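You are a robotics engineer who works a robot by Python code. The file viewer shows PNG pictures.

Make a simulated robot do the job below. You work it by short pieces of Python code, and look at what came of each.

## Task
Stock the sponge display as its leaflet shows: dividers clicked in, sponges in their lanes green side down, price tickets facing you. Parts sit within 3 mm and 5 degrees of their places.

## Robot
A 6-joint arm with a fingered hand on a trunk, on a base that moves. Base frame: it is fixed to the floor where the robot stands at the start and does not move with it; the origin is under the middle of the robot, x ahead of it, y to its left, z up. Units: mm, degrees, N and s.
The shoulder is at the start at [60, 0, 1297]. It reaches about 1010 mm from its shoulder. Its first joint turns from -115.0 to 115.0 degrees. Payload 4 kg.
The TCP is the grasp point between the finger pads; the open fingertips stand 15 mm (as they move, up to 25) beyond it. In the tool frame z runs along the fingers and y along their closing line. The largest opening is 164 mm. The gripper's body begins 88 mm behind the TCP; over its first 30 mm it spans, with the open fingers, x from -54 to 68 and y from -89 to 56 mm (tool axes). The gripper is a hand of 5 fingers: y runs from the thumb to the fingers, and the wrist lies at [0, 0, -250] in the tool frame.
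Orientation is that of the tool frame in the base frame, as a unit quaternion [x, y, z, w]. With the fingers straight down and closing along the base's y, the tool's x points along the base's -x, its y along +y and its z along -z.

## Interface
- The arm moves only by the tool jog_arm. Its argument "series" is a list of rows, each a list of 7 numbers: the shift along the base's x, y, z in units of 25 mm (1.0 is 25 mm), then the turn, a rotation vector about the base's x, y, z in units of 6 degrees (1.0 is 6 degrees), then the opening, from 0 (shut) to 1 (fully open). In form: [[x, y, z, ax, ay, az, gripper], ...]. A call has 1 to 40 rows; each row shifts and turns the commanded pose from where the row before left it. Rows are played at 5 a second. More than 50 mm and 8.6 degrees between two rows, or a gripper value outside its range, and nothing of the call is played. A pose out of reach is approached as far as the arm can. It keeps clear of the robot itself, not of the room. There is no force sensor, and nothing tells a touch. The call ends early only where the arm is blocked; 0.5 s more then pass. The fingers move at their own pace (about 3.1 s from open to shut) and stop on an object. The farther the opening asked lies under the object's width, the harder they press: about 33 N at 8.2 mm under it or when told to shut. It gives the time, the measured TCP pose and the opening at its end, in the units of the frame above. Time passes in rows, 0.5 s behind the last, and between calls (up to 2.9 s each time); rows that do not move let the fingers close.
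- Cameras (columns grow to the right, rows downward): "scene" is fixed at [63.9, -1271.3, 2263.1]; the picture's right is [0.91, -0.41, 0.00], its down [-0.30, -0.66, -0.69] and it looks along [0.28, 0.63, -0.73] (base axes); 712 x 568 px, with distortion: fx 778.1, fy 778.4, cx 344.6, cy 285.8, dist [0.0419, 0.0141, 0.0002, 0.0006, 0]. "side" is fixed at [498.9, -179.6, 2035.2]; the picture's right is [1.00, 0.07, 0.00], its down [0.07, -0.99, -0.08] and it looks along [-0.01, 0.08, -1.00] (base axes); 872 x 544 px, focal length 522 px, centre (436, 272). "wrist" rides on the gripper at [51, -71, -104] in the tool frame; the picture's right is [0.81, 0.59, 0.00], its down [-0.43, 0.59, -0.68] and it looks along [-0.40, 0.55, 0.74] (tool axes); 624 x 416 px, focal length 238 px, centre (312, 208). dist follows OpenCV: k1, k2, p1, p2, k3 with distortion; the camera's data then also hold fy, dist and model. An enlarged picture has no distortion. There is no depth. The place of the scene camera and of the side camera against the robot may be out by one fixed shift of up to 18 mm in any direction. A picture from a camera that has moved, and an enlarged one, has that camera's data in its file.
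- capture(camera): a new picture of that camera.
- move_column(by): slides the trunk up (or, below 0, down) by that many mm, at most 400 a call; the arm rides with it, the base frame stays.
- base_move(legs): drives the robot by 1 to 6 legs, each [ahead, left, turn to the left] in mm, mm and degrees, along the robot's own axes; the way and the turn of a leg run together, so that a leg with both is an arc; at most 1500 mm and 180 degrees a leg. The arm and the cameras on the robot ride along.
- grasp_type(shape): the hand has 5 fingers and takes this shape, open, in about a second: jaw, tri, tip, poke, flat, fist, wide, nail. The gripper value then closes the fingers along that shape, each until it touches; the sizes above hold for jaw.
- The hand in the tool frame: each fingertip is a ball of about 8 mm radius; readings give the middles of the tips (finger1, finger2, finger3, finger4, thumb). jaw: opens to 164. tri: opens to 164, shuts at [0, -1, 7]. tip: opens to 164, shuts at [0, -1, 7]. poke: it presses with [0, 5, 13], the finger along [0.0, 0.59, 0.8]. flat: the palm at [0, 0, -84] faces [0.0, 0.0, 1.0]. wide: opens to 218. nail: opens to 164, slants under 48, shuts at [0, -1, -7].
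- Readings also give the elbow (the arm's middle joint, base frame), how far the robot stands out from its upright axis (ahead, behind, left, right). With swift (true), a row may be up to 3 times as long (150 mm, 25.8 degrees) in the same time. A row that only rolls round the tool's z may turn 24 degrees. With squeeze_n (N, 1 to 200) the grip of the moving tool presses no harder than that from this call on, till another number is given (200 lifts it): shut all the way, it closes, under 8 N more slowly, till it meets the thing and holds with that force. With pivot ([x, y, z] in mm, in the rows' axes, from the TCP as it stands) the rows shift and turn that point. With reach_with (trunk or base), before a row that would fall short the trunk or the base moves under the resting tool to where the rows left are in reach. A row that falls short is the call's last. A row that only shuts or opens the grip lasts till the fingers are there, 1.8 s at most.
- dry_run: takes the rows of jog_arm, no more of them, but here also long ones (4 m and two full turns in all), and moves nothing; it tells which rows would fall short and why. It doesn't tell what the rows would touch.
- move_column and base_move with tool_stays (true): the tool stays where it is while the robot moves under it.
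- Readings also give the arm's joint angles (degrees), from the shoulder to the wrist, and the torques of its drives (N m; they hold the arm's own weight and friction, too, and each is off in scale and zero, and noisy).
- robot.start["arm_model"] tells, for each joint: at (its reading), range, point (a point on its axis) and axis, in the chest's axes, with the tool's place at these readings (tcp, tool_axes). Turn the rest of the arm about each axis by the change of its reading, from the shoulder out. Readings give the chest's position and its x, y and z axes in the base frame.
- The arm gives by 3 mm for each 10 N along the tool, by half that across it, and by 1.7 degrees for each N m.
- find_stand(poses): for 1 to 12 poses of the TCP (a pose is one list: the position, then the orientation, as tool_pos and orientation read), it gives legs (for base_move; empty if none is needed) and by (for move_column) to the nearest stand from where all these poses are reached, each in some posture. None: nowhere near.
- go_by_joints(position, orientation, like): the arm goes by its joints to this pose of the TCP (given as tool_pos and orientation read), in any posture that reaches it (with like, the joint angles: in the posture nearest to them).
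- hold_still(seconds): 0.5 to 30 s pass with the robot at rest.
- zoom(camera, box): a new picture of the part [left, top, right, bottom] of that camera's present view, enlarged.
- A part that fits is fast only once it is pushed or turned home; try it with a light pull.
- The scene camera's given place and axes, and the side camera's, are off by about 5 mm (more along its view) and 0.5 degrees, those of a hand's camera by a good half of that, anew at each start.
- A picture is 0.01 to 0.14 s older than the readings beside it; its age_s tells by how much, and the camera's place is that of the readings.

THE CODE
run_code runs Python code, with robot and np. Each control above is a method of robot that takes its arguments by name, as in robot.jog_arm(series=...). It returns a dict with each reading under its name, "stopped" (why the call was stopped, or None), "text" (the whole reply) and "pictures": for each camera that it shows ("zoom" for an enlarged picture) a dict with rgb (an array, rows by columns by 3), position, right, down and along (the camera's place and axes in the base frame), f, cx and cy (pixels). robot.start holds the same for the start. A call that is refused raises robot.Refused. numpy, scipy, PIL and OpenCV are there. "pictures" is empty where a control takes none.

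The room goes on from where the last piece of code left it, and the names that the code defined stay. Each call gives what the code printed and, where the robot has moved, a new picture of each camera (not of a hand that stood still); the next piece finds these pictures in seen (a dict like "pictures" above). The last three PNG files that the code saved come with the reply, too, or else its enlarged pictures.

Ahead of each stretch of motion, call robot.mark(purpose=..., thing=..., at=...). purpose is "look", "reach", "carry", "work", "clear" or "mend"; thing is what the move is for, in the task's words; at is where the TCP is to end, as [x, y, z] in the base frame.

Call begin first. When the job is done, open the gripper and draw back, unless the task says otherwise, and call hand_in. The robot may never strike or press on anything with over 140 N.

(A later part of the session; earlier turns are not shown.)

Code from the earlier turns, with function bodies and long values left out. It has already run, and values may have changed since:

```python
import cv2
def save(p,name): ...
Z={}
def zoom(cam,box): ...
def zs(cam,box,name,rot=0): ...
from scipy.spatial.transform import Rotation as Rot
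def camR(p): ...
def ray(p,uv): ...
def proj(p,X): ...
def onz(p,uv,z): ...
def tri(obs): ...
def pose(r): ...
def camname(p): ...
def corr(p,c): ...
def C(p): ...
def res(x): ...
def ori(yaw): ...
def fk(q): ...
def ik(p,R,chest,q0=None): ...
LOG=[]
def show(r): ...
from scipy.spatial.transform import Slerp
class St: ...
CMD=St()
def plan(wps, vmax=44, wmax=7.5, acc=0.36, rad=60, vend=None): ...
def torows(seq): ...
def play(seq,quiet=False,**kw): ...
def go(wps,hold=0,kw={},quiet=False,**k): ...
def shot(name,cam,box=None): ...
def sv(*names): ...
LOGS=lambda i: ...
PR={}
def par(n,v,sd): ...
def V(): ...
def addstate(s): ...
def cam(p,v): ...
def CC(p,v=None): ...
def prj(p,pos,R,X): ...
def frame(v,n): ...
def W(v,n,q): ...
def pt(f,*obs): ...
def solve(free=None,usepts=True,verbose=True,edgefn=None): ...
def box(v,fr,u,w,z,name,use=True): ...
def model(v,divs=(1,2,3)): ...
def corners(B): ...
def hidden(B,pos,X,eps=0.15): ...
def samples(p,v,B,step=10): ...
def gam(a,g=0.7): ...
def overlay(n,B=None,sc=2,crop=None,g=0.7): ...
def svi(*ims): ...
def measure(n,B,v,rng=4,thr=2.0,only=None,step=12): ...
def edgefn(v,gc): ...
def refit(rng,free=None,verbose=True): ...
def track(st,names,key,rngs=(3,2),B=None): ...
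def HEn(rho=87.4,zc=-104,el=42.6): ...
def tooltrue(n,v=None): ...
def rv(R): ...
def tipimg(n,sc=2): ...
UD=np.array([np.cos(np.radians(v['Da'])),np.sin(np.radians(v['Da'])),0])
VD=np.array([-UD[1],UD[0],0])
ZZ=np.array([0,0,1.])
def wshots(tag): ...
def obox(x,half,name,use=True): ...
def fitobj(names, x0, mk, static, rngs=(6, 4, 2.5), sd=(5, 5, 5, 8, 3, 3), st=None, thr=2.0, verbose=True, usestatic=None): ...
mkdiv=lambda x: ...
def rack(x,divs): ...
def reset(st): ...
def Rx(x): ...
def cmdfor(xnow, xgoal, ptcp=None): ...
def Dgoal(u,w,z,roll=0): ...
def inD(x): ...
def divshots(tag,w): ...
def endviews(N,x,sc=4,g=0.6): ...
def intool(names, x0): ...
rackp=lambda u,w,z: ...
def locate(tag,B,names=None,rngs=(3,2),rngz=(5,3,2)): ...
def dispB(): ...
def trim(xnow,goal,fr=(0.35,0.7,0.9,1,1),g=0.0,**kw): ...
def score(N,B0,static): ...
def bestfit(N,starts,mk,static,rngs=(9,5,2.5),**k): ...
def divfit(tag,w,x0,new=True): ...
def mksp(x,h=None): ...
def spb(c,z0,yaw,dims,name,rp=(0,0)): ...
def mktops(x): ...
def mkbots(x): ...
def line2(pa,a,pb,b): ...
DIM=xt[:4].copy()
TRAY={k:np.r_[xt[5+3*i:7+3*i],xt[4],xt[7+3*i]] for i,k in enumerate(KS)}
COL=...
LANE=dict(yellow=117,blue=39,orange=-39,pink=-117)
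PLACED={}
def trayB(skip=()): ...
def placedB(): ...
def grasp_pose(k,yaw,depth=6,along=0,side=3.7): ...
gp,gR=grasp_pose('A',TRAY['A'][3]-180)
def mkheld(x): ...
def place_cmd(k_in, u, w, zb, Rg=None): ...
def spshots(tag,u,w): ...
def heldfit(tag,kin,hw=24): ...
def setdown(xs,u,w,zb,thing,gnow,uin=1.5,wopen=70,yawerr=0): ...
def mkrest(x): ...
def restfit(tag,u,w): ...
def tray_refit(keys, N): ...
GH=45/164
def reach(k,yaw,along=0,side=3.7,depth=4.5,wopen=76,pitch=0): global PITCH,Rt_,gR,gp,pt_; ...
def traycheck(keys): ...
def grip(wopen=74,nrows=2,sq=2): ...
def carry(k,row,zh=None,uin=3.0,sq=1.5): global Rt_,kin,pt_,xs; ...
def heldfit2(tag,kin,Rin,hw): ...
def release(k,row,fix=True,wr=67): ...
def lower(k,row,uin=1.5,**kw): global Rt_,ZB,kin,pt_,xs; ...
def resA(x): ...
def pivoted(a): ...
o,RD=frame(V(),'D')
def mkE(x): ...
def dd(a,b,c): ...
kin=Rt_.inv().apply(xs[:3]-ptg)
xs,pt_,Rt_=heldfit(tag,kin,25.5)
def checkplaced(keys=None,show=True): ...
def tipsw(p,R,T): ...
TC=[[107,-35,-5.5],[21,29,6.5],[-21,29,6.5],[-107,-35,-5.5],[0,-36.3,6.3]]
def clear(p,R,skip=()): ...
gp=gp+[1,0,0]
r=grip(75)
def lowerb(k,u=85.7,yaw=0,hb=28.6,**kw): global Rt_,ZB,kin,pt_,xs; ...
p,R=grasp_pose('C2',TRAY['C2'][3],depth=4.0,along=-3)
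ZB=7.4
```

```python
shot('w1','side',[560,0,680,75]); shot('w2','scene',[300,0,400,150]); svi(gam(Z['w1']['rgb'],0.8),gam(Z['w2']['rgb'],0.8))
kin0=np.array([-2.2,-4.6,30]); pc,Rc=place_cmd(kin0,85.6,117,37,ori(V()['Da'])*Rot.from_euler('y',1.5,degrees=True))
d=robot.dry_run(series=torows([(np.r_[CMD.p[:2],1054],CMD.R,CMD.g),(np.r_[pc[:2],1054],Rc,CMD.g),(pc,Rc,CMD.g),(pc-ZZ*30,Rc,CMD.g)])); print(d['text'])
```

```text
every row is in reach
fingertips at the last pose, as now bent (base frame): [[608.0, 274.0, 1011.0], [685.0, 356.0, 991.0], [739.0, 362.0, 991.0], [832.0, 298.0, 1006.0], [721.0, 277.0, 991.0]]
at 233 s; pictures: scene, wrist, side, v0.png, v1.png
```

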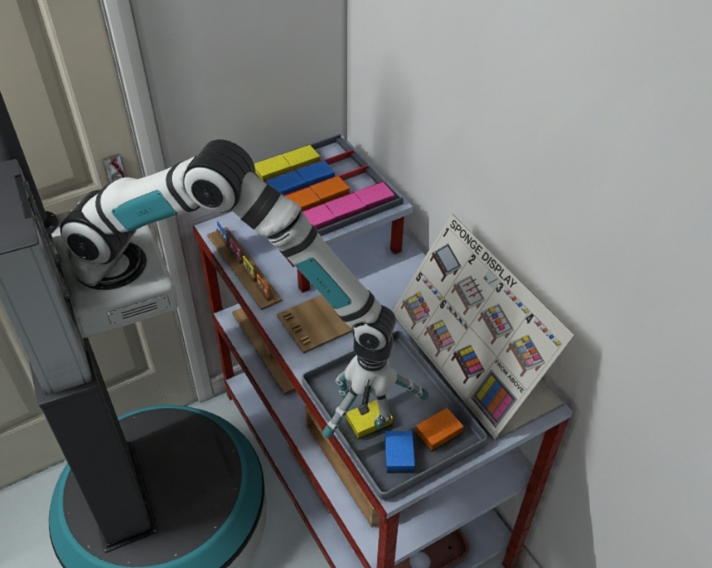

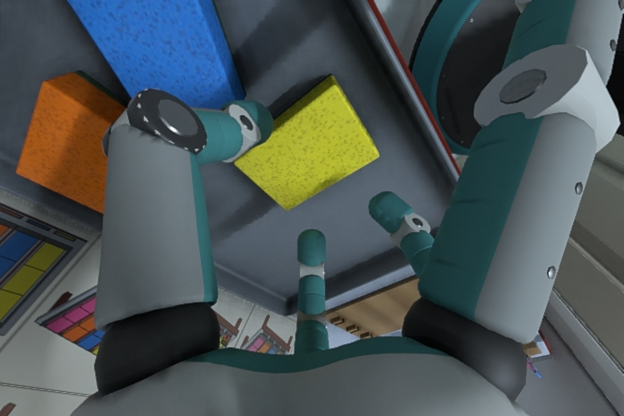

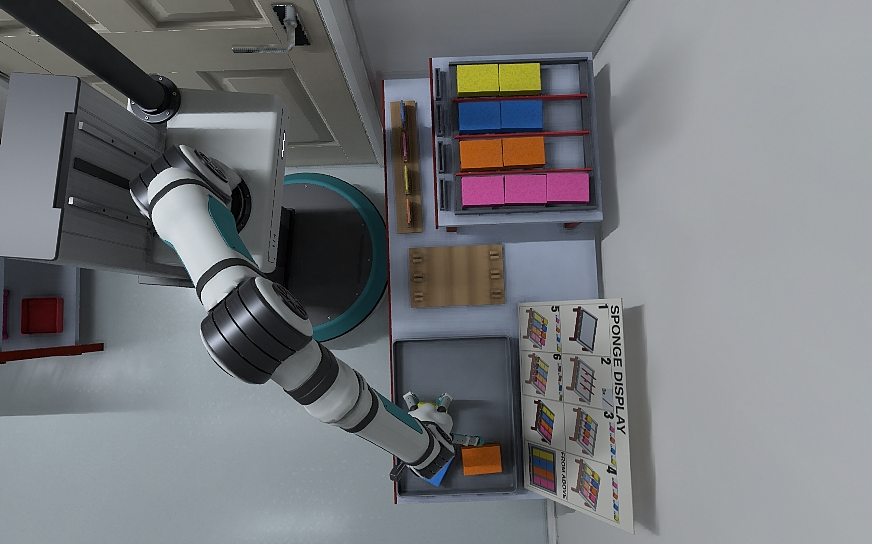

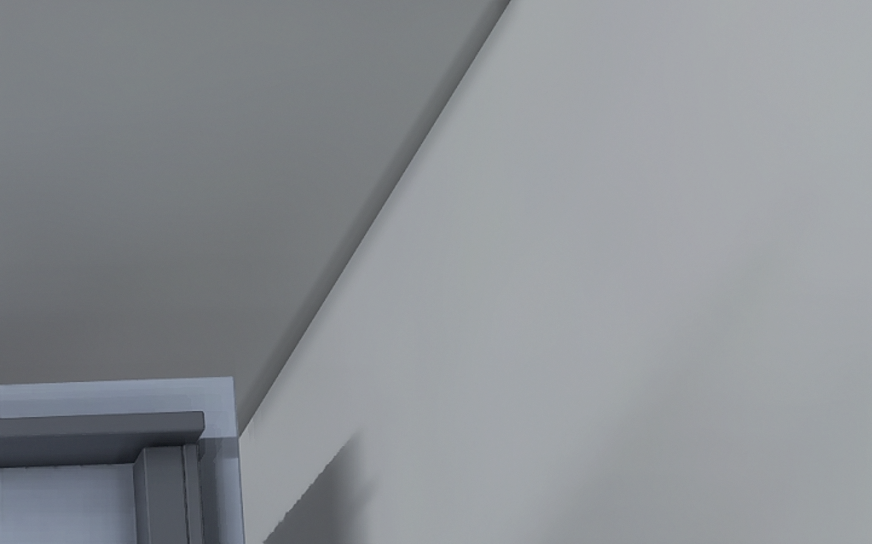

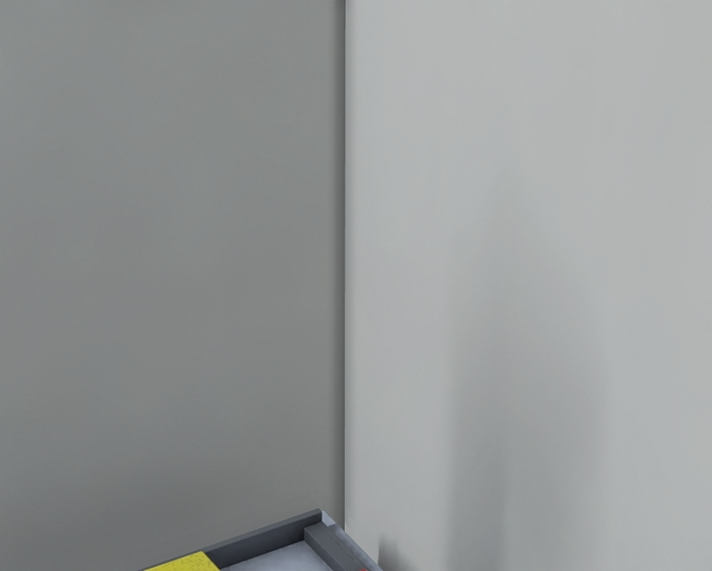

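```python
def hline(n,uv):
    o_,d=ray(CC(n),uv); d=d[:2]/np.linalg.norm(d[:2]); return o_[:2],d
L=[hline('w1',(375,220)),hline('w2',(345,300)),hline('p72',(273,320))]
def inter(a,b):
    t=np.linalg.solve(np.c_[a[1],-b[1]],b[0]-a[0]); return a[0]+a[1]*t[0]
for i,j in ((0,1),(0,2),(1,2)):
    X=inter(L[i],L[j]); print(X,(np.r_[X,0]-o)@RD)
svi(cv2.resize(gam(Z['p72']['rgb'],0.7)[240:380,200:340],None,fx=5,fy=5,interpolation=cv2.INTER_CUBIC))
```

```text
[832.13 448.98] [ 210.8   234.4  -960.74]
[833.57 451.7 ] [ 212.52  236.95 -960.74]
[833.08 451.09] [ 211.97  236.4  -960.74]
at 233 s; pictures: v0.png
```

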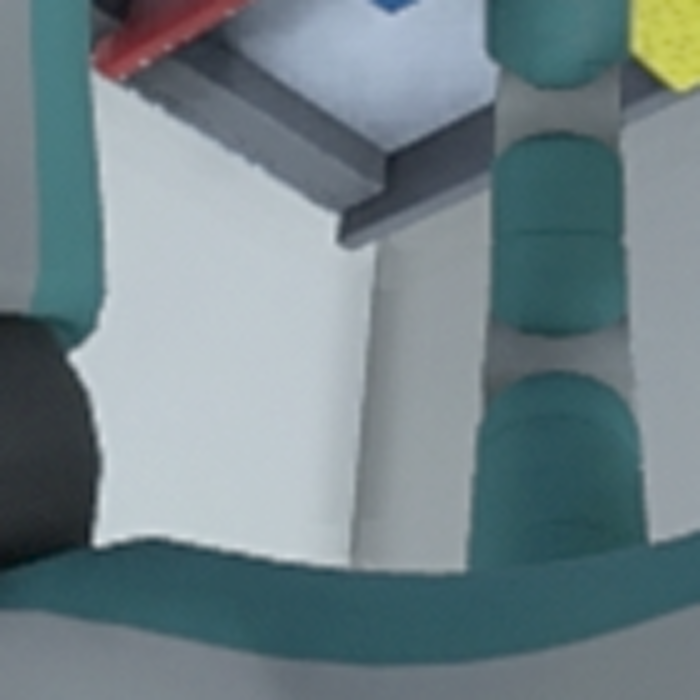

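```python
r=grip(75)
if r['opening']<62: carry('C2',2)
```

```text
meas-cmd [-2.06 -0.16  0.19] [ 0.14 -0.01 -0.19] rows 7 open 60.4
235.6 [[105.5, -35.1, -4.4], [21.8, 31.4, 5.7], [-22.0, 31.0, 7.6], [-107.9, -34.5, -5.3], [0.0, -37.4, 5.8]]
  meas-cmd [-1.48  0.74  2.06] [ 0.32 -0.1  -0.18] rows 23 open 56.4
[-28.0, 59.6, 0.0, 45.6, 0.9, 75.8, -68.4]
cam corr [ 0.03 -0.4  -1.47  0.06 -0.05  0.07] n 790 med 0.44 true-cmd [-1.41  1.18  1.53] [ 0.27 -0.06 -0.21]
scores [238, 233, 232, 176, 169]
fit [ 721.88  319.77 1000.12    0.66    0.3     6.37   25.32] sd [0.04 0.08 0.09 0.16 0.1  0.08 0.07] cam [] {'p99a': 106, 'p99c': 73, 'p99_scene': 79, 'p99_side': 82} med 0.3
in D [ 86.98 118.13  39.32   0.63   0.29  -0.04] hw 25.3 in tool [-5.08 -4.78 30.85] tips [[107.5, -35.3, -6.0], [21.0, 29.8, 6.9], [-21.2, 30.1, 7.2], [-107.3, -34.1, -6.6], [-0.2, -36.1, 6.2]]
at 241 s; pictures: scene, wrist, side, v0.png
```

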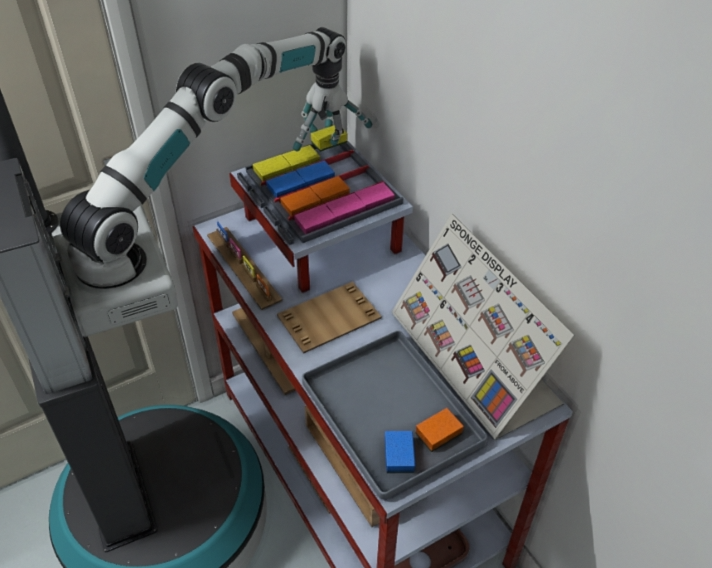

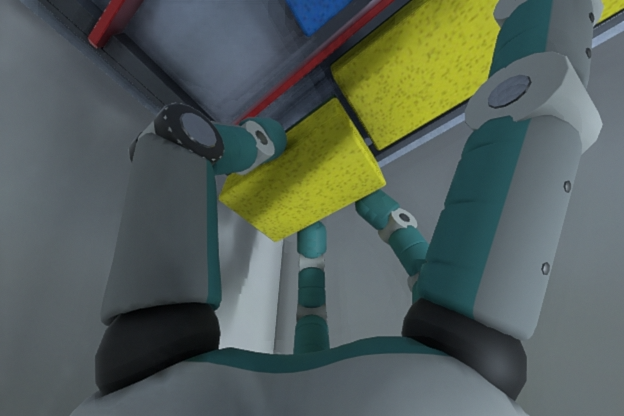

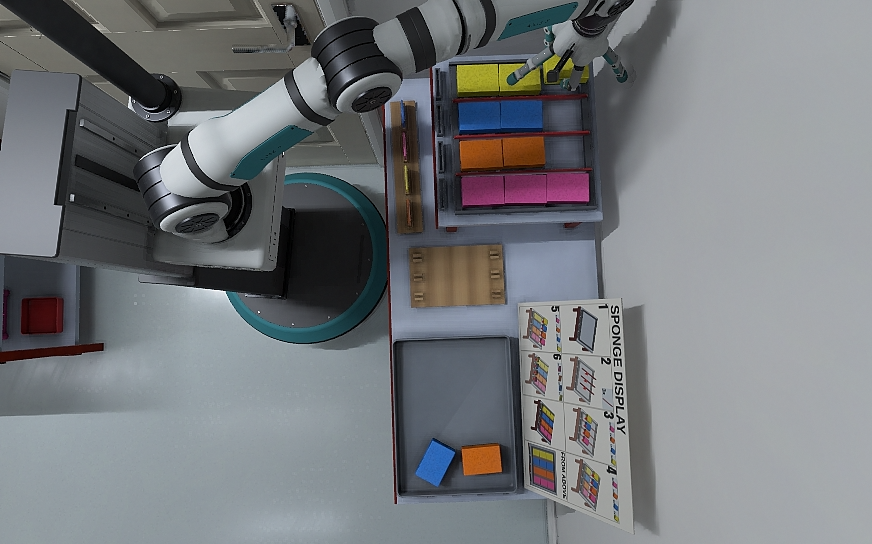

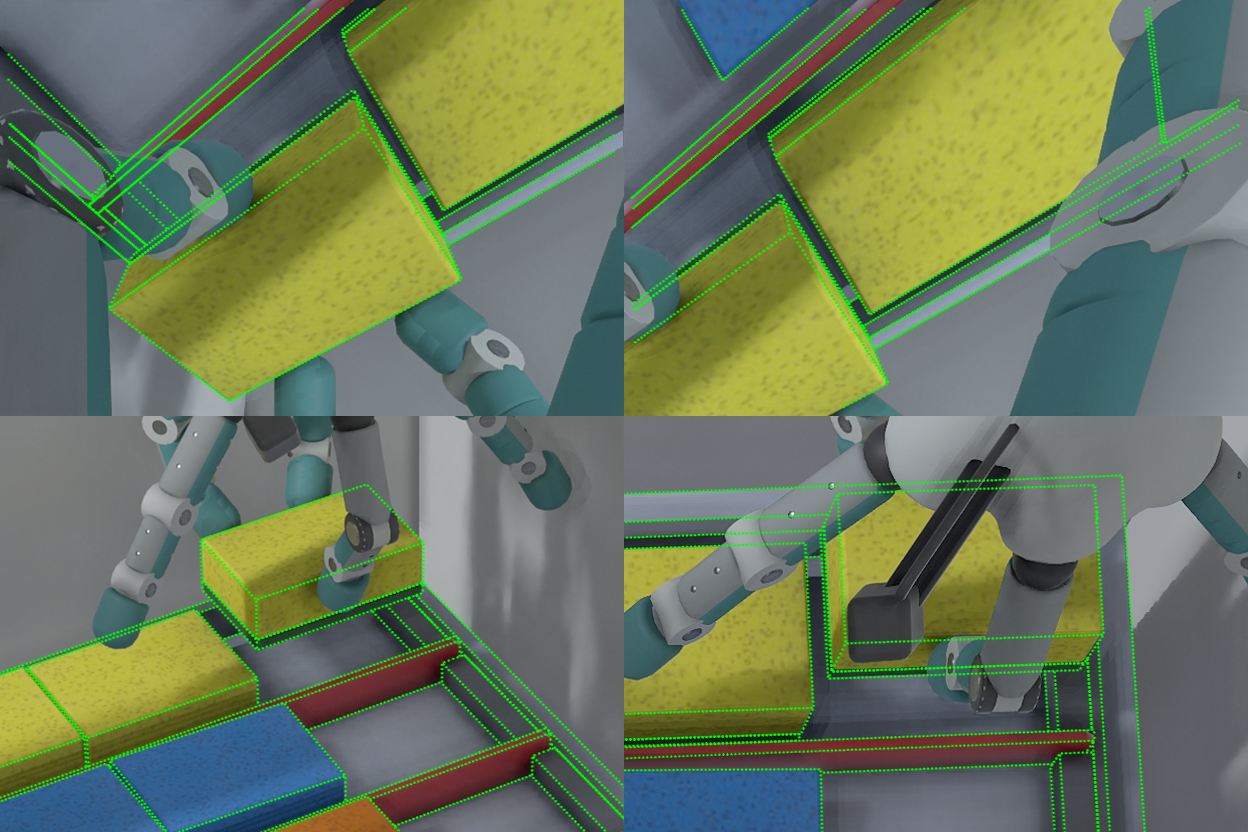

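```python
lowerb('C2',85.6,0.3)
```

```text
meas-cmd [-2.7   0.19 -1.23] [ 0.06 -0.01  0.07] rows 7 open 56.2
cam corr [ 0.02 -0.96 -1.03  0.03 -0.08  0.07] n 1177 med 0.53 true-cmd [-3.13  0.77 -0.26] [-0.04 -0.1   0.01]
carried over [ 84.06 117.34   3.42  -0.24   0.08   0.51] 
in D [ 84.53 117.52   3.11  -0.53  -0.5    0.02] hw 25.5 in tool [-5.58 -4.62 31.11] score 142 tips [[107.5, -35.3, -6.0], [21.0, 29.8, 6.9], [-21.6, 29.2, 7.1], [-107.3, -34.1, -6.6], [-0.2, -36.1, 6.2]]
want 85.6 117 4.41574440325153
at 243 s; pictures: scene, wrist, side, v0.png
```

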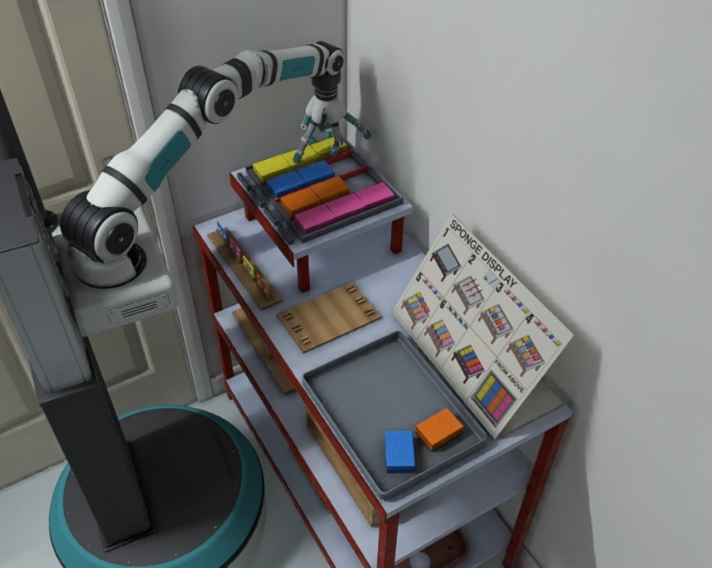

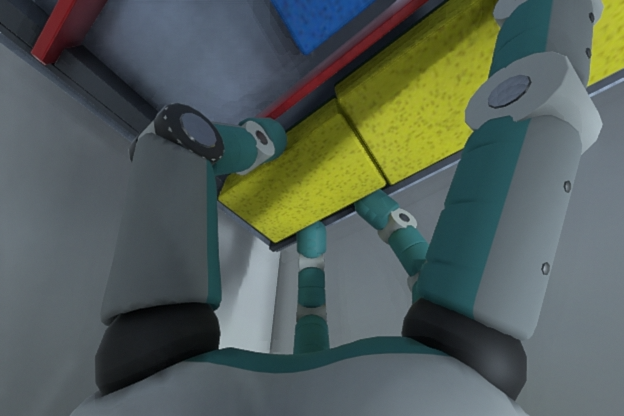

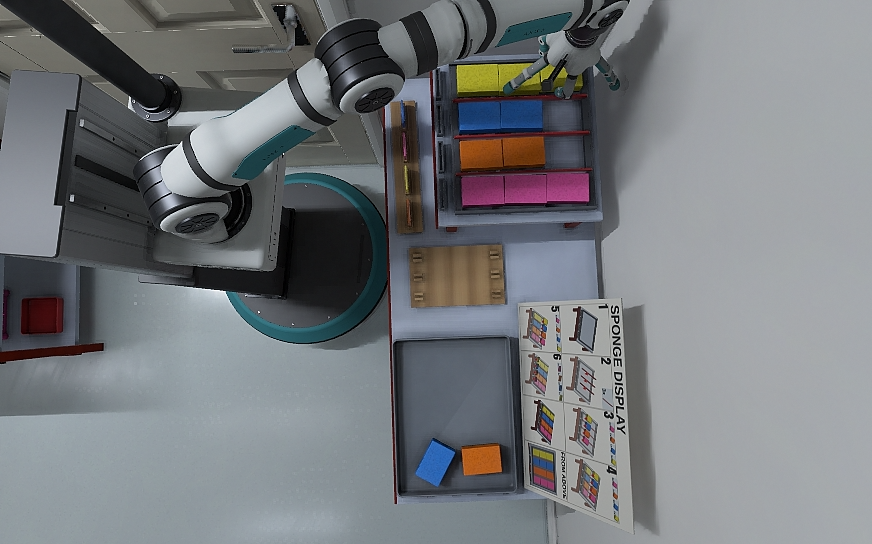

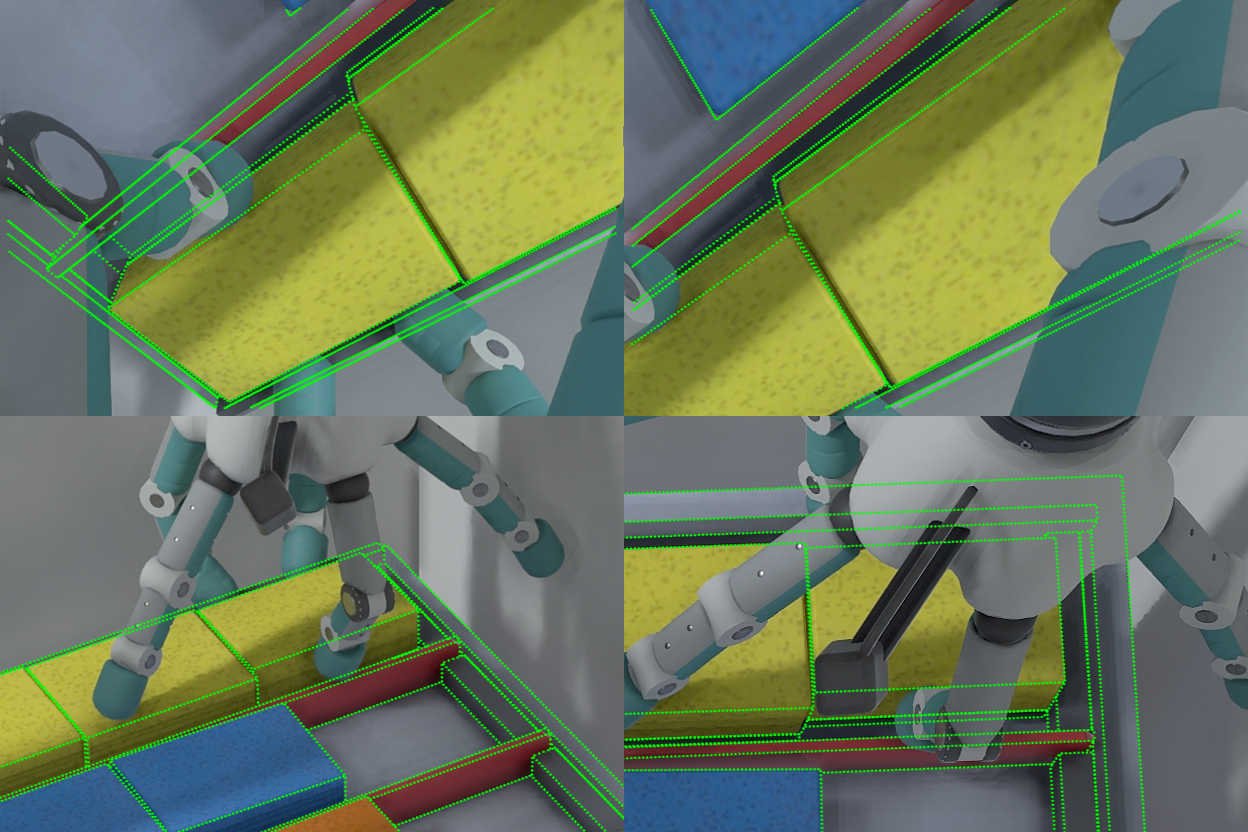

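```python
traycheck(['E2','F2'])
p,R=grasp_pose('E2',TRAY['E2'][3]-180,depth=4.0,along=-3); clear(p,R*Rot.from_euler('y',1,degrees=True))
play([(CMD.p+UD*1.2-VD*0.3+ZZ*0.9,CMD.R,GH)]*1,quiet=True)
release('C2',2,fix=False)
tag=reach('E2',TRAY['E2'][3]-180,along=-3,depth=4.0,pitch=1)
N=checkplaced(['B','D','C2','F']); clear(gp,gR)
```

```text
E2 [ 521.49 -519.31  806.46   66.42] moved [ 0.   -0.01 -0.02  0.  ]
F2 [ 624.61 -505.18  806.44    9.35] moved [-0. -0.  0.  0.]
open [('E2', 2, 3.7), ('F2', 1, 3.0)] [[537.0, -401.0, 850.0], [448.0, -606.0, 846.0]]
shut [('E2', 4, -4.4), ('F2', 1, 13.0)] [[537.0, -406.0, 844.0], [451.0, -602.0, 841.0]]
  meas-cmd [-2.02 -1.04 -0.13] [ 0.06 -0.01  0.07] rows 1 open 56.2
  meas-cmd [-2.12 -0.34  1.17] [-0.05 -0.13 -0.05] rows 4 open 65.7
  meas-cmd [-4.79 -1.56  2.94] [-0.16 -0.34  0.17] rows 24 open 75.1
cam corr [ 1.21  1.47  1.4   0.04 -0.09 -0.03] n 331 med 0.24 true-cmd [-4.81 -3.3   4.74] [ 0.26 -0.4   0.17]
[[111.7, -36.7, -8.5], [27.2, 36.6, 7.3], [-27.0, 36.9, 6.6], [-113.8, -37.3, -10.5], [-0.5, -46.3, 7.4]] [48.8, 59.5, 0.0, 69.1, 1.3, 51.4, -26.2]
sponge vs model [-1.82  0.93  3.26 -0.06]
B yellow in D [-86.5  118.24   0.08] score 174
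D yellow in D [ -1.79 117.01   0.03] score 237
C2 yellow in D [ 85.28 116.42   0.08] score 182
F blue in D [-0.51 38.65 -1.84] score 335
open [('E2', 2, 3.7), ('F2', 1, 4.6)] [[536.0, -400.0, 853.0], [446.0, -605.0, 849.0]]
shut [('E2', 4, -4.4), ('F2', 1, 14.6)] [[535.0, -405.0, 848.0], [449.0, -601.0, 844.0]]
at 251 s; pictures: scene, wrist, side, v0.png
```

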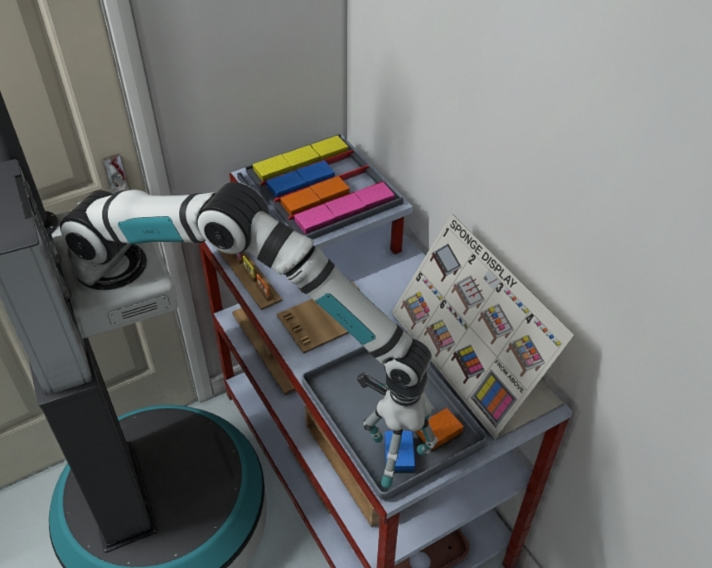

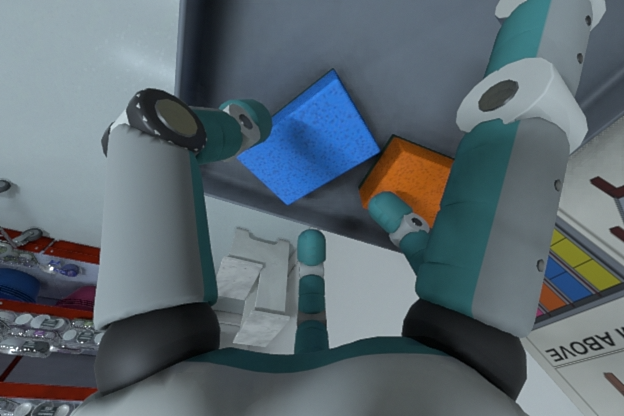

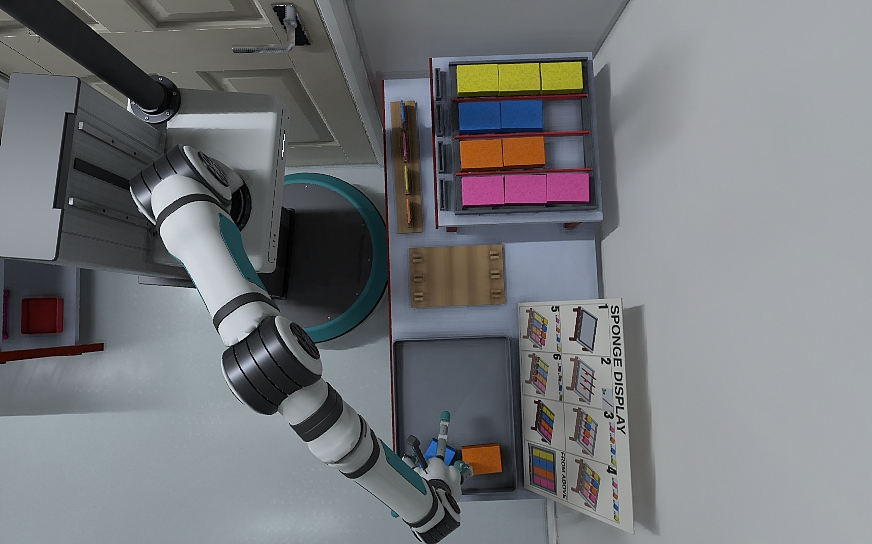

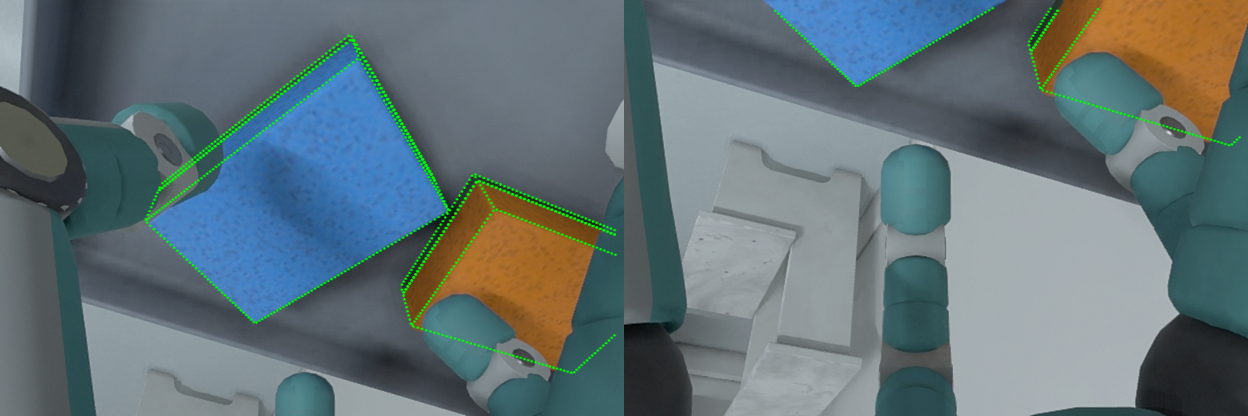

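```python
TRAY['E2']=np.array([521.49,-519.31,806.55,66.42]); st=Z[tag]['st']
shot(tag+'f','wrist',[300,100,480,240])
print([PR[f'n{st}_{i}'] for i in range(6)])
res=[]
for s0 in ([0]*6,[2,0,-1.5,0,0,0],[3,0,-2,0,0,0],[2,-1,-1,0,0,0],[1,1,-2,0,0,0]):
    for i in range(6): PR[f'n{st}_{i}'][0]=s0[i]
    p_,R_=locate(tag,trayB(),names=[tag+k for k in 'abcf'],rngs=(3,2),rngz=(6,4,2.5)); sc=score([tag+k for k in 'abcf'],trayB(),[]) if False else None
    res.append((p_,R_,[PR[f'n{st}_{i}'][0] for i in range(6)]))
svi(np.hstack([overlay(tag+s,trayB(),sc=1) for s in 'af']))
```

```text
[[np.float64(1.2099699154841606), 0.0, 0.8], [np.float64(1.4652008768741778), 0.0, 0.8], [np.float64(1.404715284893675), 0.0, 0.8], [np.float64(0.0420829537667812), 0.0, 0.1], [np.float64(-0.089750107802729), 0.0, 0.1], [np.float64(-0.034231343869971176), 0.0, 0.1]]
cam corr [ 0.49  1.    2.23 -0.01 -0.23 -0.23] n 376 med 0.51 true-cmd [-5.53 -4.03  5.75] [ 0.36 -0.55 -0.03]
cam corr [ 1.22  1.43  1.42  0.05 -0.08 -0.02] n 502 med 0.25 true-cmd [-4.81 -3.32  4.75] [ 0.25 -0.39  0.18]
cam corr [ 3.02  0.21 -1.4   0.14 -0.03  0.08] n 584 med 0.27 true-cmd [-2.97 -4.29  1.76] [ 0.26 -0.26  0.29]
cam corr [ 3.02  0.2  -1.4   0.14 -0.03  0.08] n 577 med 0.26 true-cmd [-2.97 -4.29  1.76] [ 0.26 -0.26  0.28]
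cam corr [ 1.22  1.43  1.42  0.05 -0.08 -0.02] n 501 med 0.25 true-cmd [-4.8  -3.32  4.75] [ 0.25 -0.39  0.18]
at 251 s; pictures: v0.png
```

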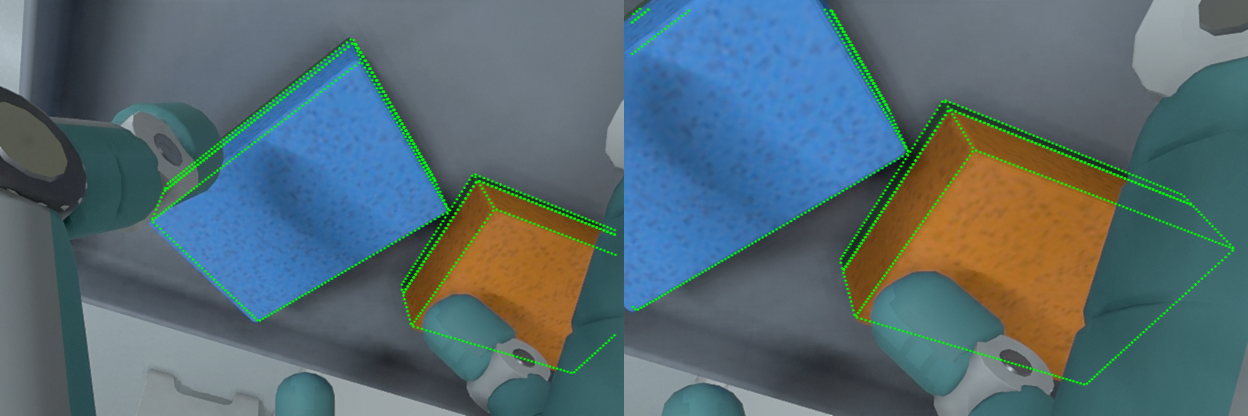

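```python
pt_,Rt_,c=res[2]
for i in range(6): PR[f'n{st}_{i}'][0]=c[i]
p,R=grasp_pose('E2',TRAY['E2'][3]-180,depth=4.0,along=-3); gp,gR=p,R*Rot.from_euler('y',1,degrees=True)
r=grip(74)
if r['opening']<62: carry('E2',2)
```

```text
meas-cmd [-1.78 -0.03 -0.93] [-0.16 -0.34  0.16] rows 7 open 61.2
254.0 [[108.1, -35.3, -6.5], [21.8, 30.4, 6.3], [-22.0, 29.4, 5.9], [-108.4, -36.3, -7.0], [-0.3, -39.7, 7.4]]
  meas-cmd [-2.52  0.36 -2.84] [ 0.17 -0.07 -0.18] rows 24 open 60.3
[-22.2, 52.9, 0.0, 58.1, 0.6, 69.6, -74.2]
cam corr [-0.13  0.97 -0.33  0.03 -0.03  0.1 ] n 696 med 0.36 true-cmd [-2.94  1.57 -2.19] [ 0.19 -0.06 -0.27]
scores [150, 150, 149, 148, 106]
fit [ 727.73  240.01 1002.86    0.84   -0.5     6.34   25.64] sd [0.08 0.12 0.18 0.12 0.14 0.07 0.07] cam [] {'p105a': 107, 'p105c': 69, 'p105_scene': 30, 'p105_side': 39} med 0.22
in D [84.17 38.57 41.66  0.8  -0.76 -0.12] hw 25.8 in tool [-3.47 -6.86 24.96] tips [[108.3, -34.9, -7.2], [21.0, 29.7, 7.0], [-22.0, 29.4, 5.9], [-107.1, -34.4, -6.8], [-0.1, -38.2, 5.9]]
at 260 s; pictures: scene, wrist, side, v0.png
```

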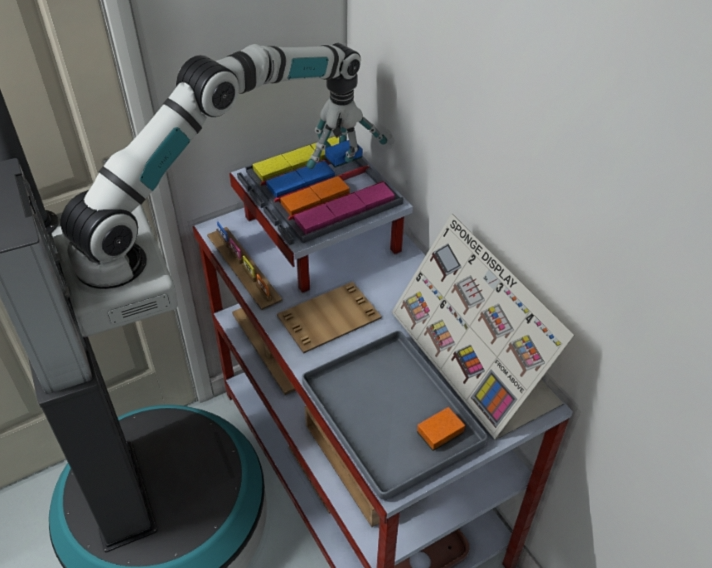

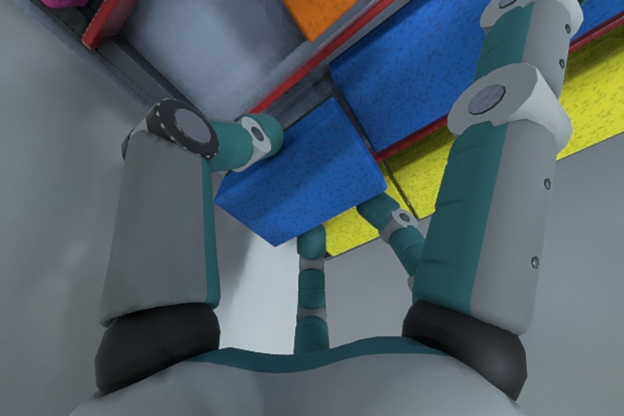

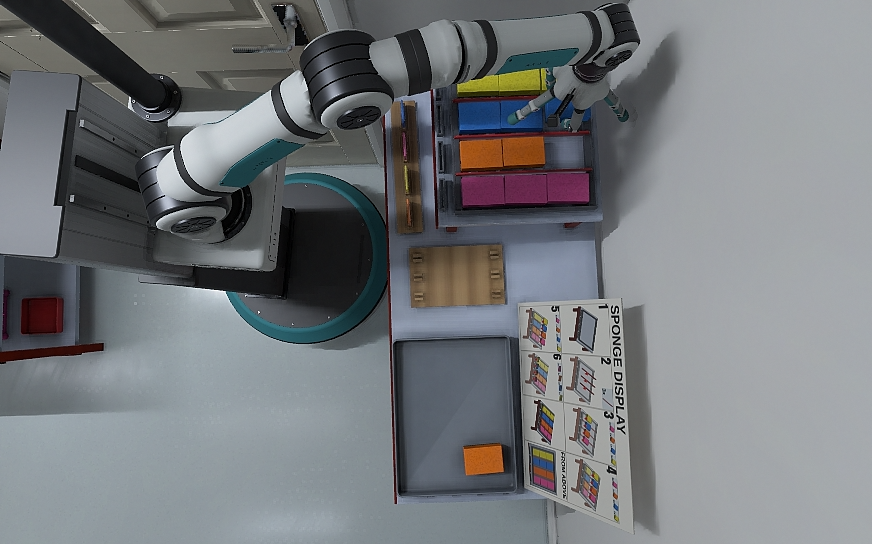

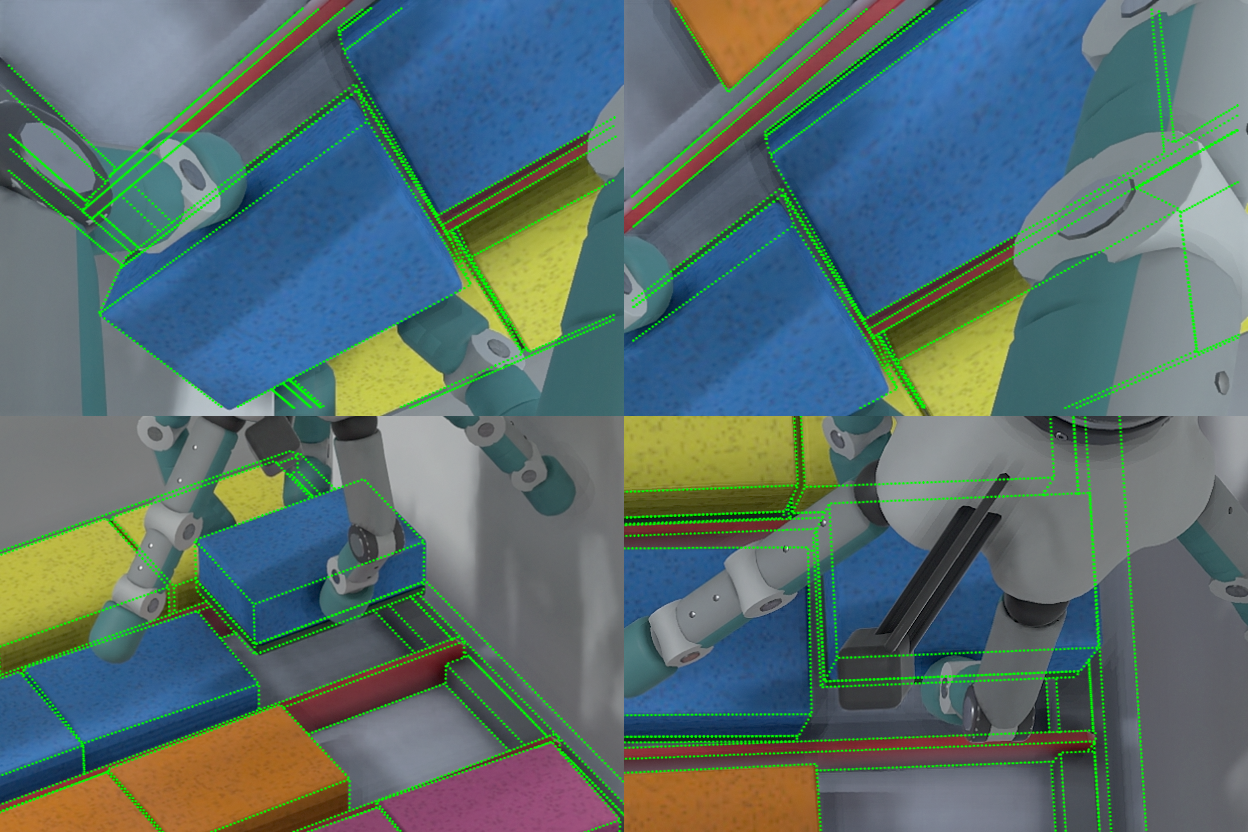

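```python
tag='p105'; S=dispB()+placedB(); N=[tag+'a',tag+'c',tag+'_scene',tag+'_side']; st=Z[tag]['st']
starts=[xs+np.r_[UD*a+VD*b+ZZ*c,0,0,0,0] for a,b,c in ((0,0,0),(1.5,1,-2.5),(2,2,-4),(1,0,-2),(2.5,1.5,-3),(1,2,-1.5))]
x=bestfit(N,starts,mkheld,S,rngs=(7,4,2.5),sd=(4,4,4,5,4,3,4))
x=fitobj(N+[tag+'b'],x,mkheld,S,rngs=(3,2),sd=(4,4,4,5,4,3,4),st=st,verbose=False)
pt_,Rt_=tooltrue(tag); xs=x; kin=Rt_.inv().apply(xs[:3]-pt_); print('in D',inD(x),'hw',x[6].round(1),'in tool',kin,pt_-CMD.p)
B=mkheld(x)+S
svi(np.vstack([np.hstack([overlay(tag+k,B,sc=1) for k in 'ac']),np.hstack([overlay(tag+'_scene',B,sc=1)[80:496,44:668],overlay(tag+'_side',B,sc=1)[64:480,124:748]])]))
TRAY['F2'][:2]+=[4,0]; traycheck(['F2']); traycheck(['F2'])
```

```text
scores [253, 253, 253, 253, 248, 152]
fit [ 729.66  241.69 1000.48    0.6    -0.16    6.56   26.37] sd [0.04 0.07 0.09 0.12 0.11 0.06 0.06] cam [] {'p105a': 118, 'p105c': 79, 'p105_scene': 81, 'p105_side': 63} med 0.15
in D [85.94 39.74 39.75  0.62 -0.13  0.21] hw 26.3 in tool [-5.29 -5.68 26.85] [-2.9   1.56 -2.19]
Traceback (most recent call last):
  File "code79", line 38, in traycheck
    shot(N[0],'side',[385,335,530,425]); shot(N[1],'side',[385,410,530,500]); shot(N[2],'scene',[305,335,440,443]); shot(N[3],'scene',[335,380,470,488]); tray_refit(keys,N)
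                                                                                                                                                          ~~~~~~~~~~^^^^^^^^
  File "code75", line 7, in tray_refit
    y=fitobj(N,x,mk,trayB((k,)),rngs=(8,5,3,2),sd=(3,3,1,3),verbose=False); print(k,y,'moved',y-x); TRAY[k]=y
  File "code25", line 22, in fitobj
    s=least_squares(res,y0,loss='soft_l1' if rng>3 else 'cauchy'); x=s.x[:nx]
  File "code25", line 16, in res
    Cn=np.concatenate([corners(mk(y[:nx])),Cs])
ValueError: all the input arrays must have same number of dimensions, but the array at index 0 has 3 dimension(s) and the array at index 1 has 1 dimension(s)
at 260 s; pictures: v0.png
```

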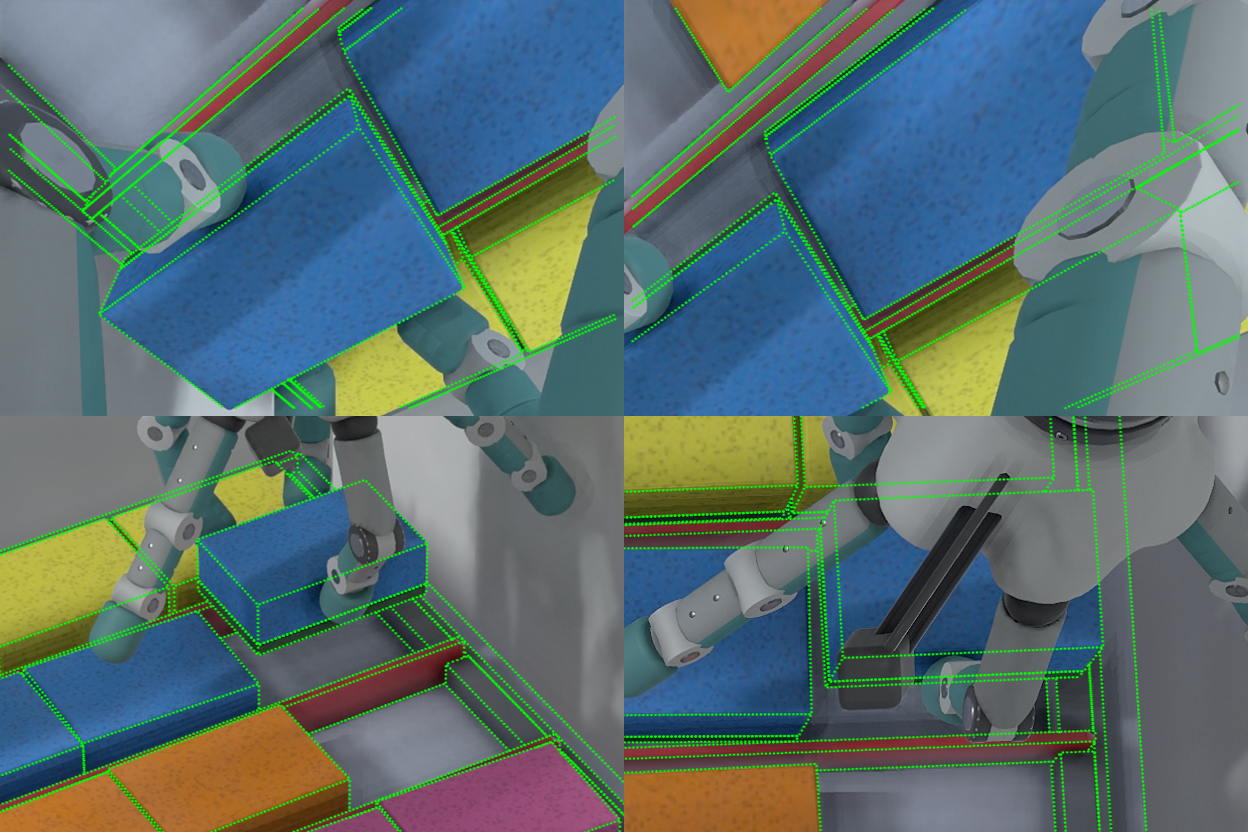

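```python
def trayB(skip=()): return [b for k,x in TRAY.items() if k not in skip for b in spb(x[:2],x[2],x[3],DIM,k)]+[dict(obox([0,-3000,-500,0,0,0],(1,1,1),'dummy'),use=False)]
traycheck(['F2']); traycheck(['F2'])
lowerb('E2',85.9,0.0,hb=28.8)
```

```text
F2 [ 628.82 -504.58  806.44    9.21] moved [ 0.21  0.59 -0.01 -0.14]
F2 [ 628.82 -504.58  806.43    9.21] moved [ 0. -0. -0. -0.]
  meas-cmd [-3.78 -0.02  0.46] [ 0.25  0.1  -0.08] rows 7 open 60.6
cam corr [ 0.96 -0.82 -1.11  0.05 -0.    0.07] n 786 med 0.63 true-cmd [-2.54  0.19 -1.27] [ 0.25  0.14 -0.06]
carried over [85.73 38.57  8.69  0.22  0.13  0.2 ] 
in D [85.27 38.68  8.63  0.41  0.32  0.48] hw 26.4 in tool [-4.87 -5.61 26.88] score 196 tips [[108.3, -34.9, -7.2], [22.2, 29.3, 7.3], [-22.0, 29.4, 5.9], [-107.1, -34.4, -6.8], [-0.1, -38.2, 5.9]]
want 85.9 39 8.575088684652815
at 262 s; pictures: scene, wrist, side, v0.png
```

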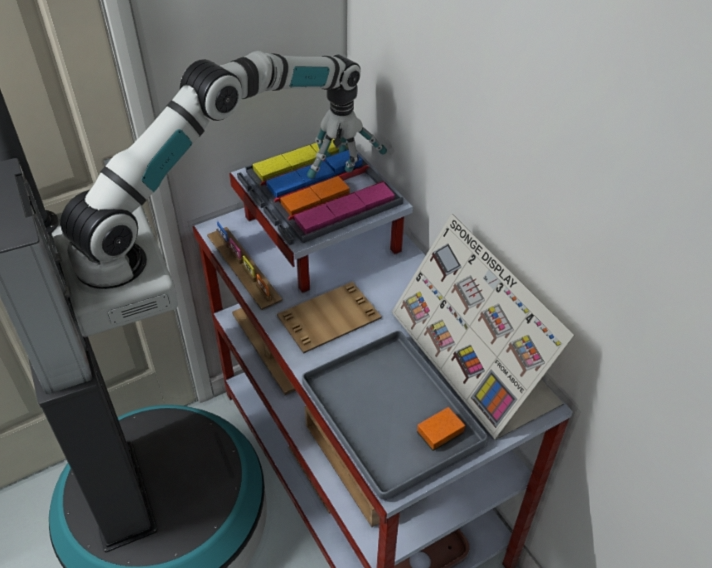

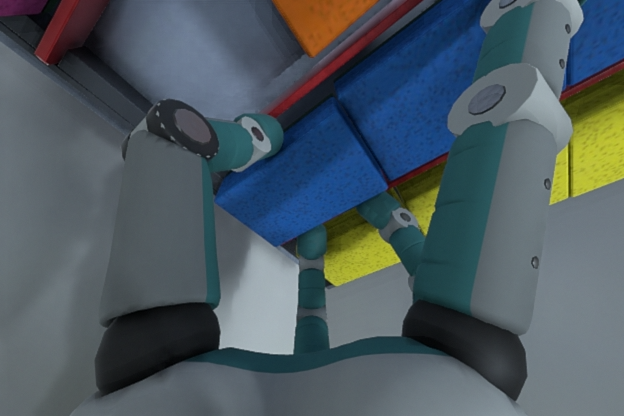

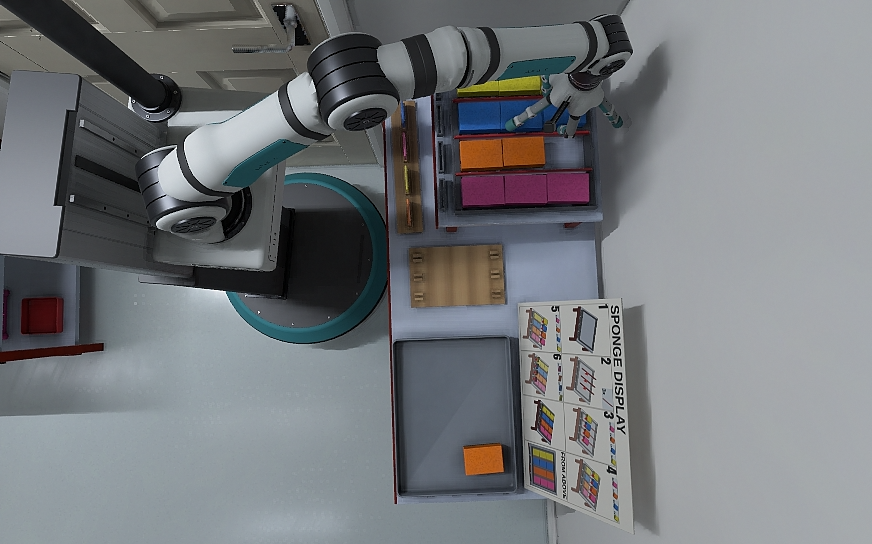

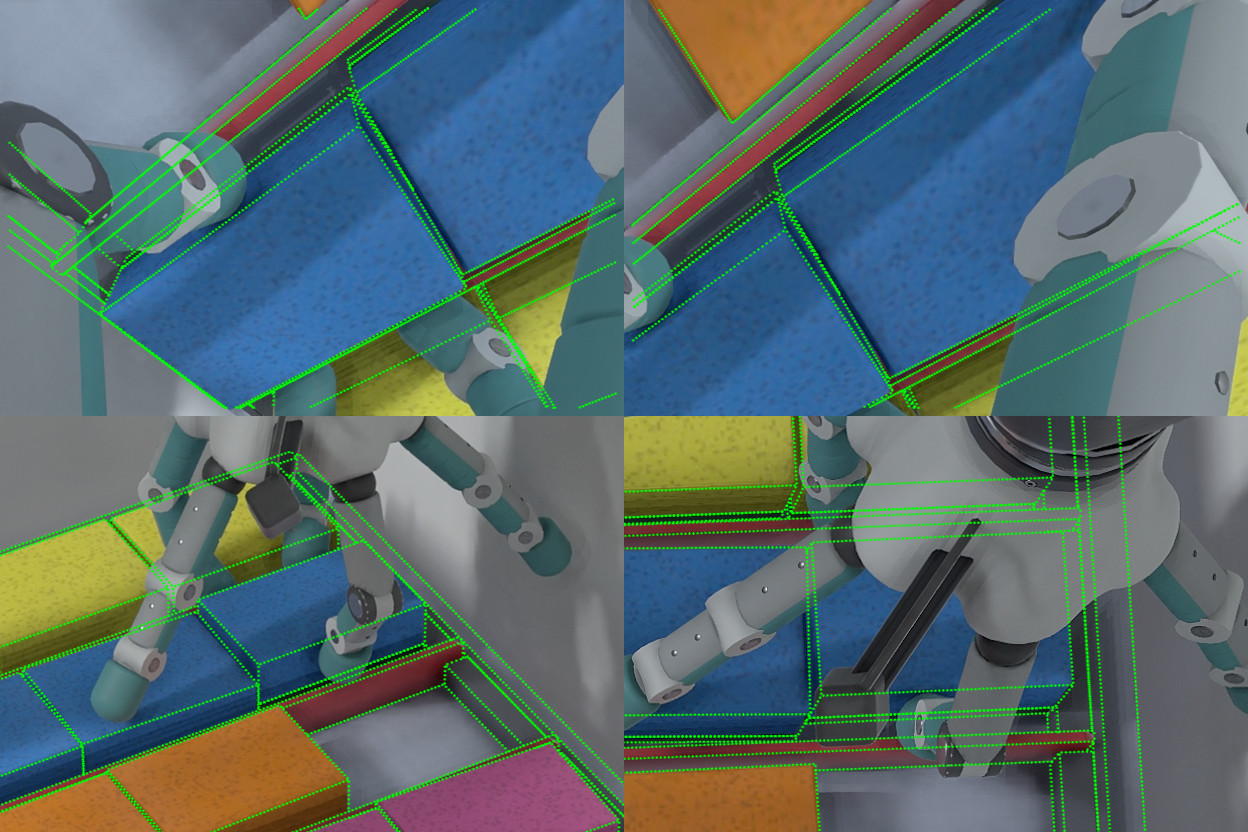

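```python
shot('L1','side',[505,290,655,384]); shot('L2','side',[500,450,650,544]); shot('L3','scene',[380,200,505,300]); shot('L4','scene',[465,325,605,445]); shot('L5','scene',[380,270,480,350])
svi(np.hstack([Z['L1']['rgb'],Z['L2']['rgb']]),np.hstack([Z['L3']['rgb'][:568],Z['L4']['rgb'][:568]]),Z['L5']['rgb'])
```

```text
at 262 s; pictures: v0.png, v1.png, v2.png
```

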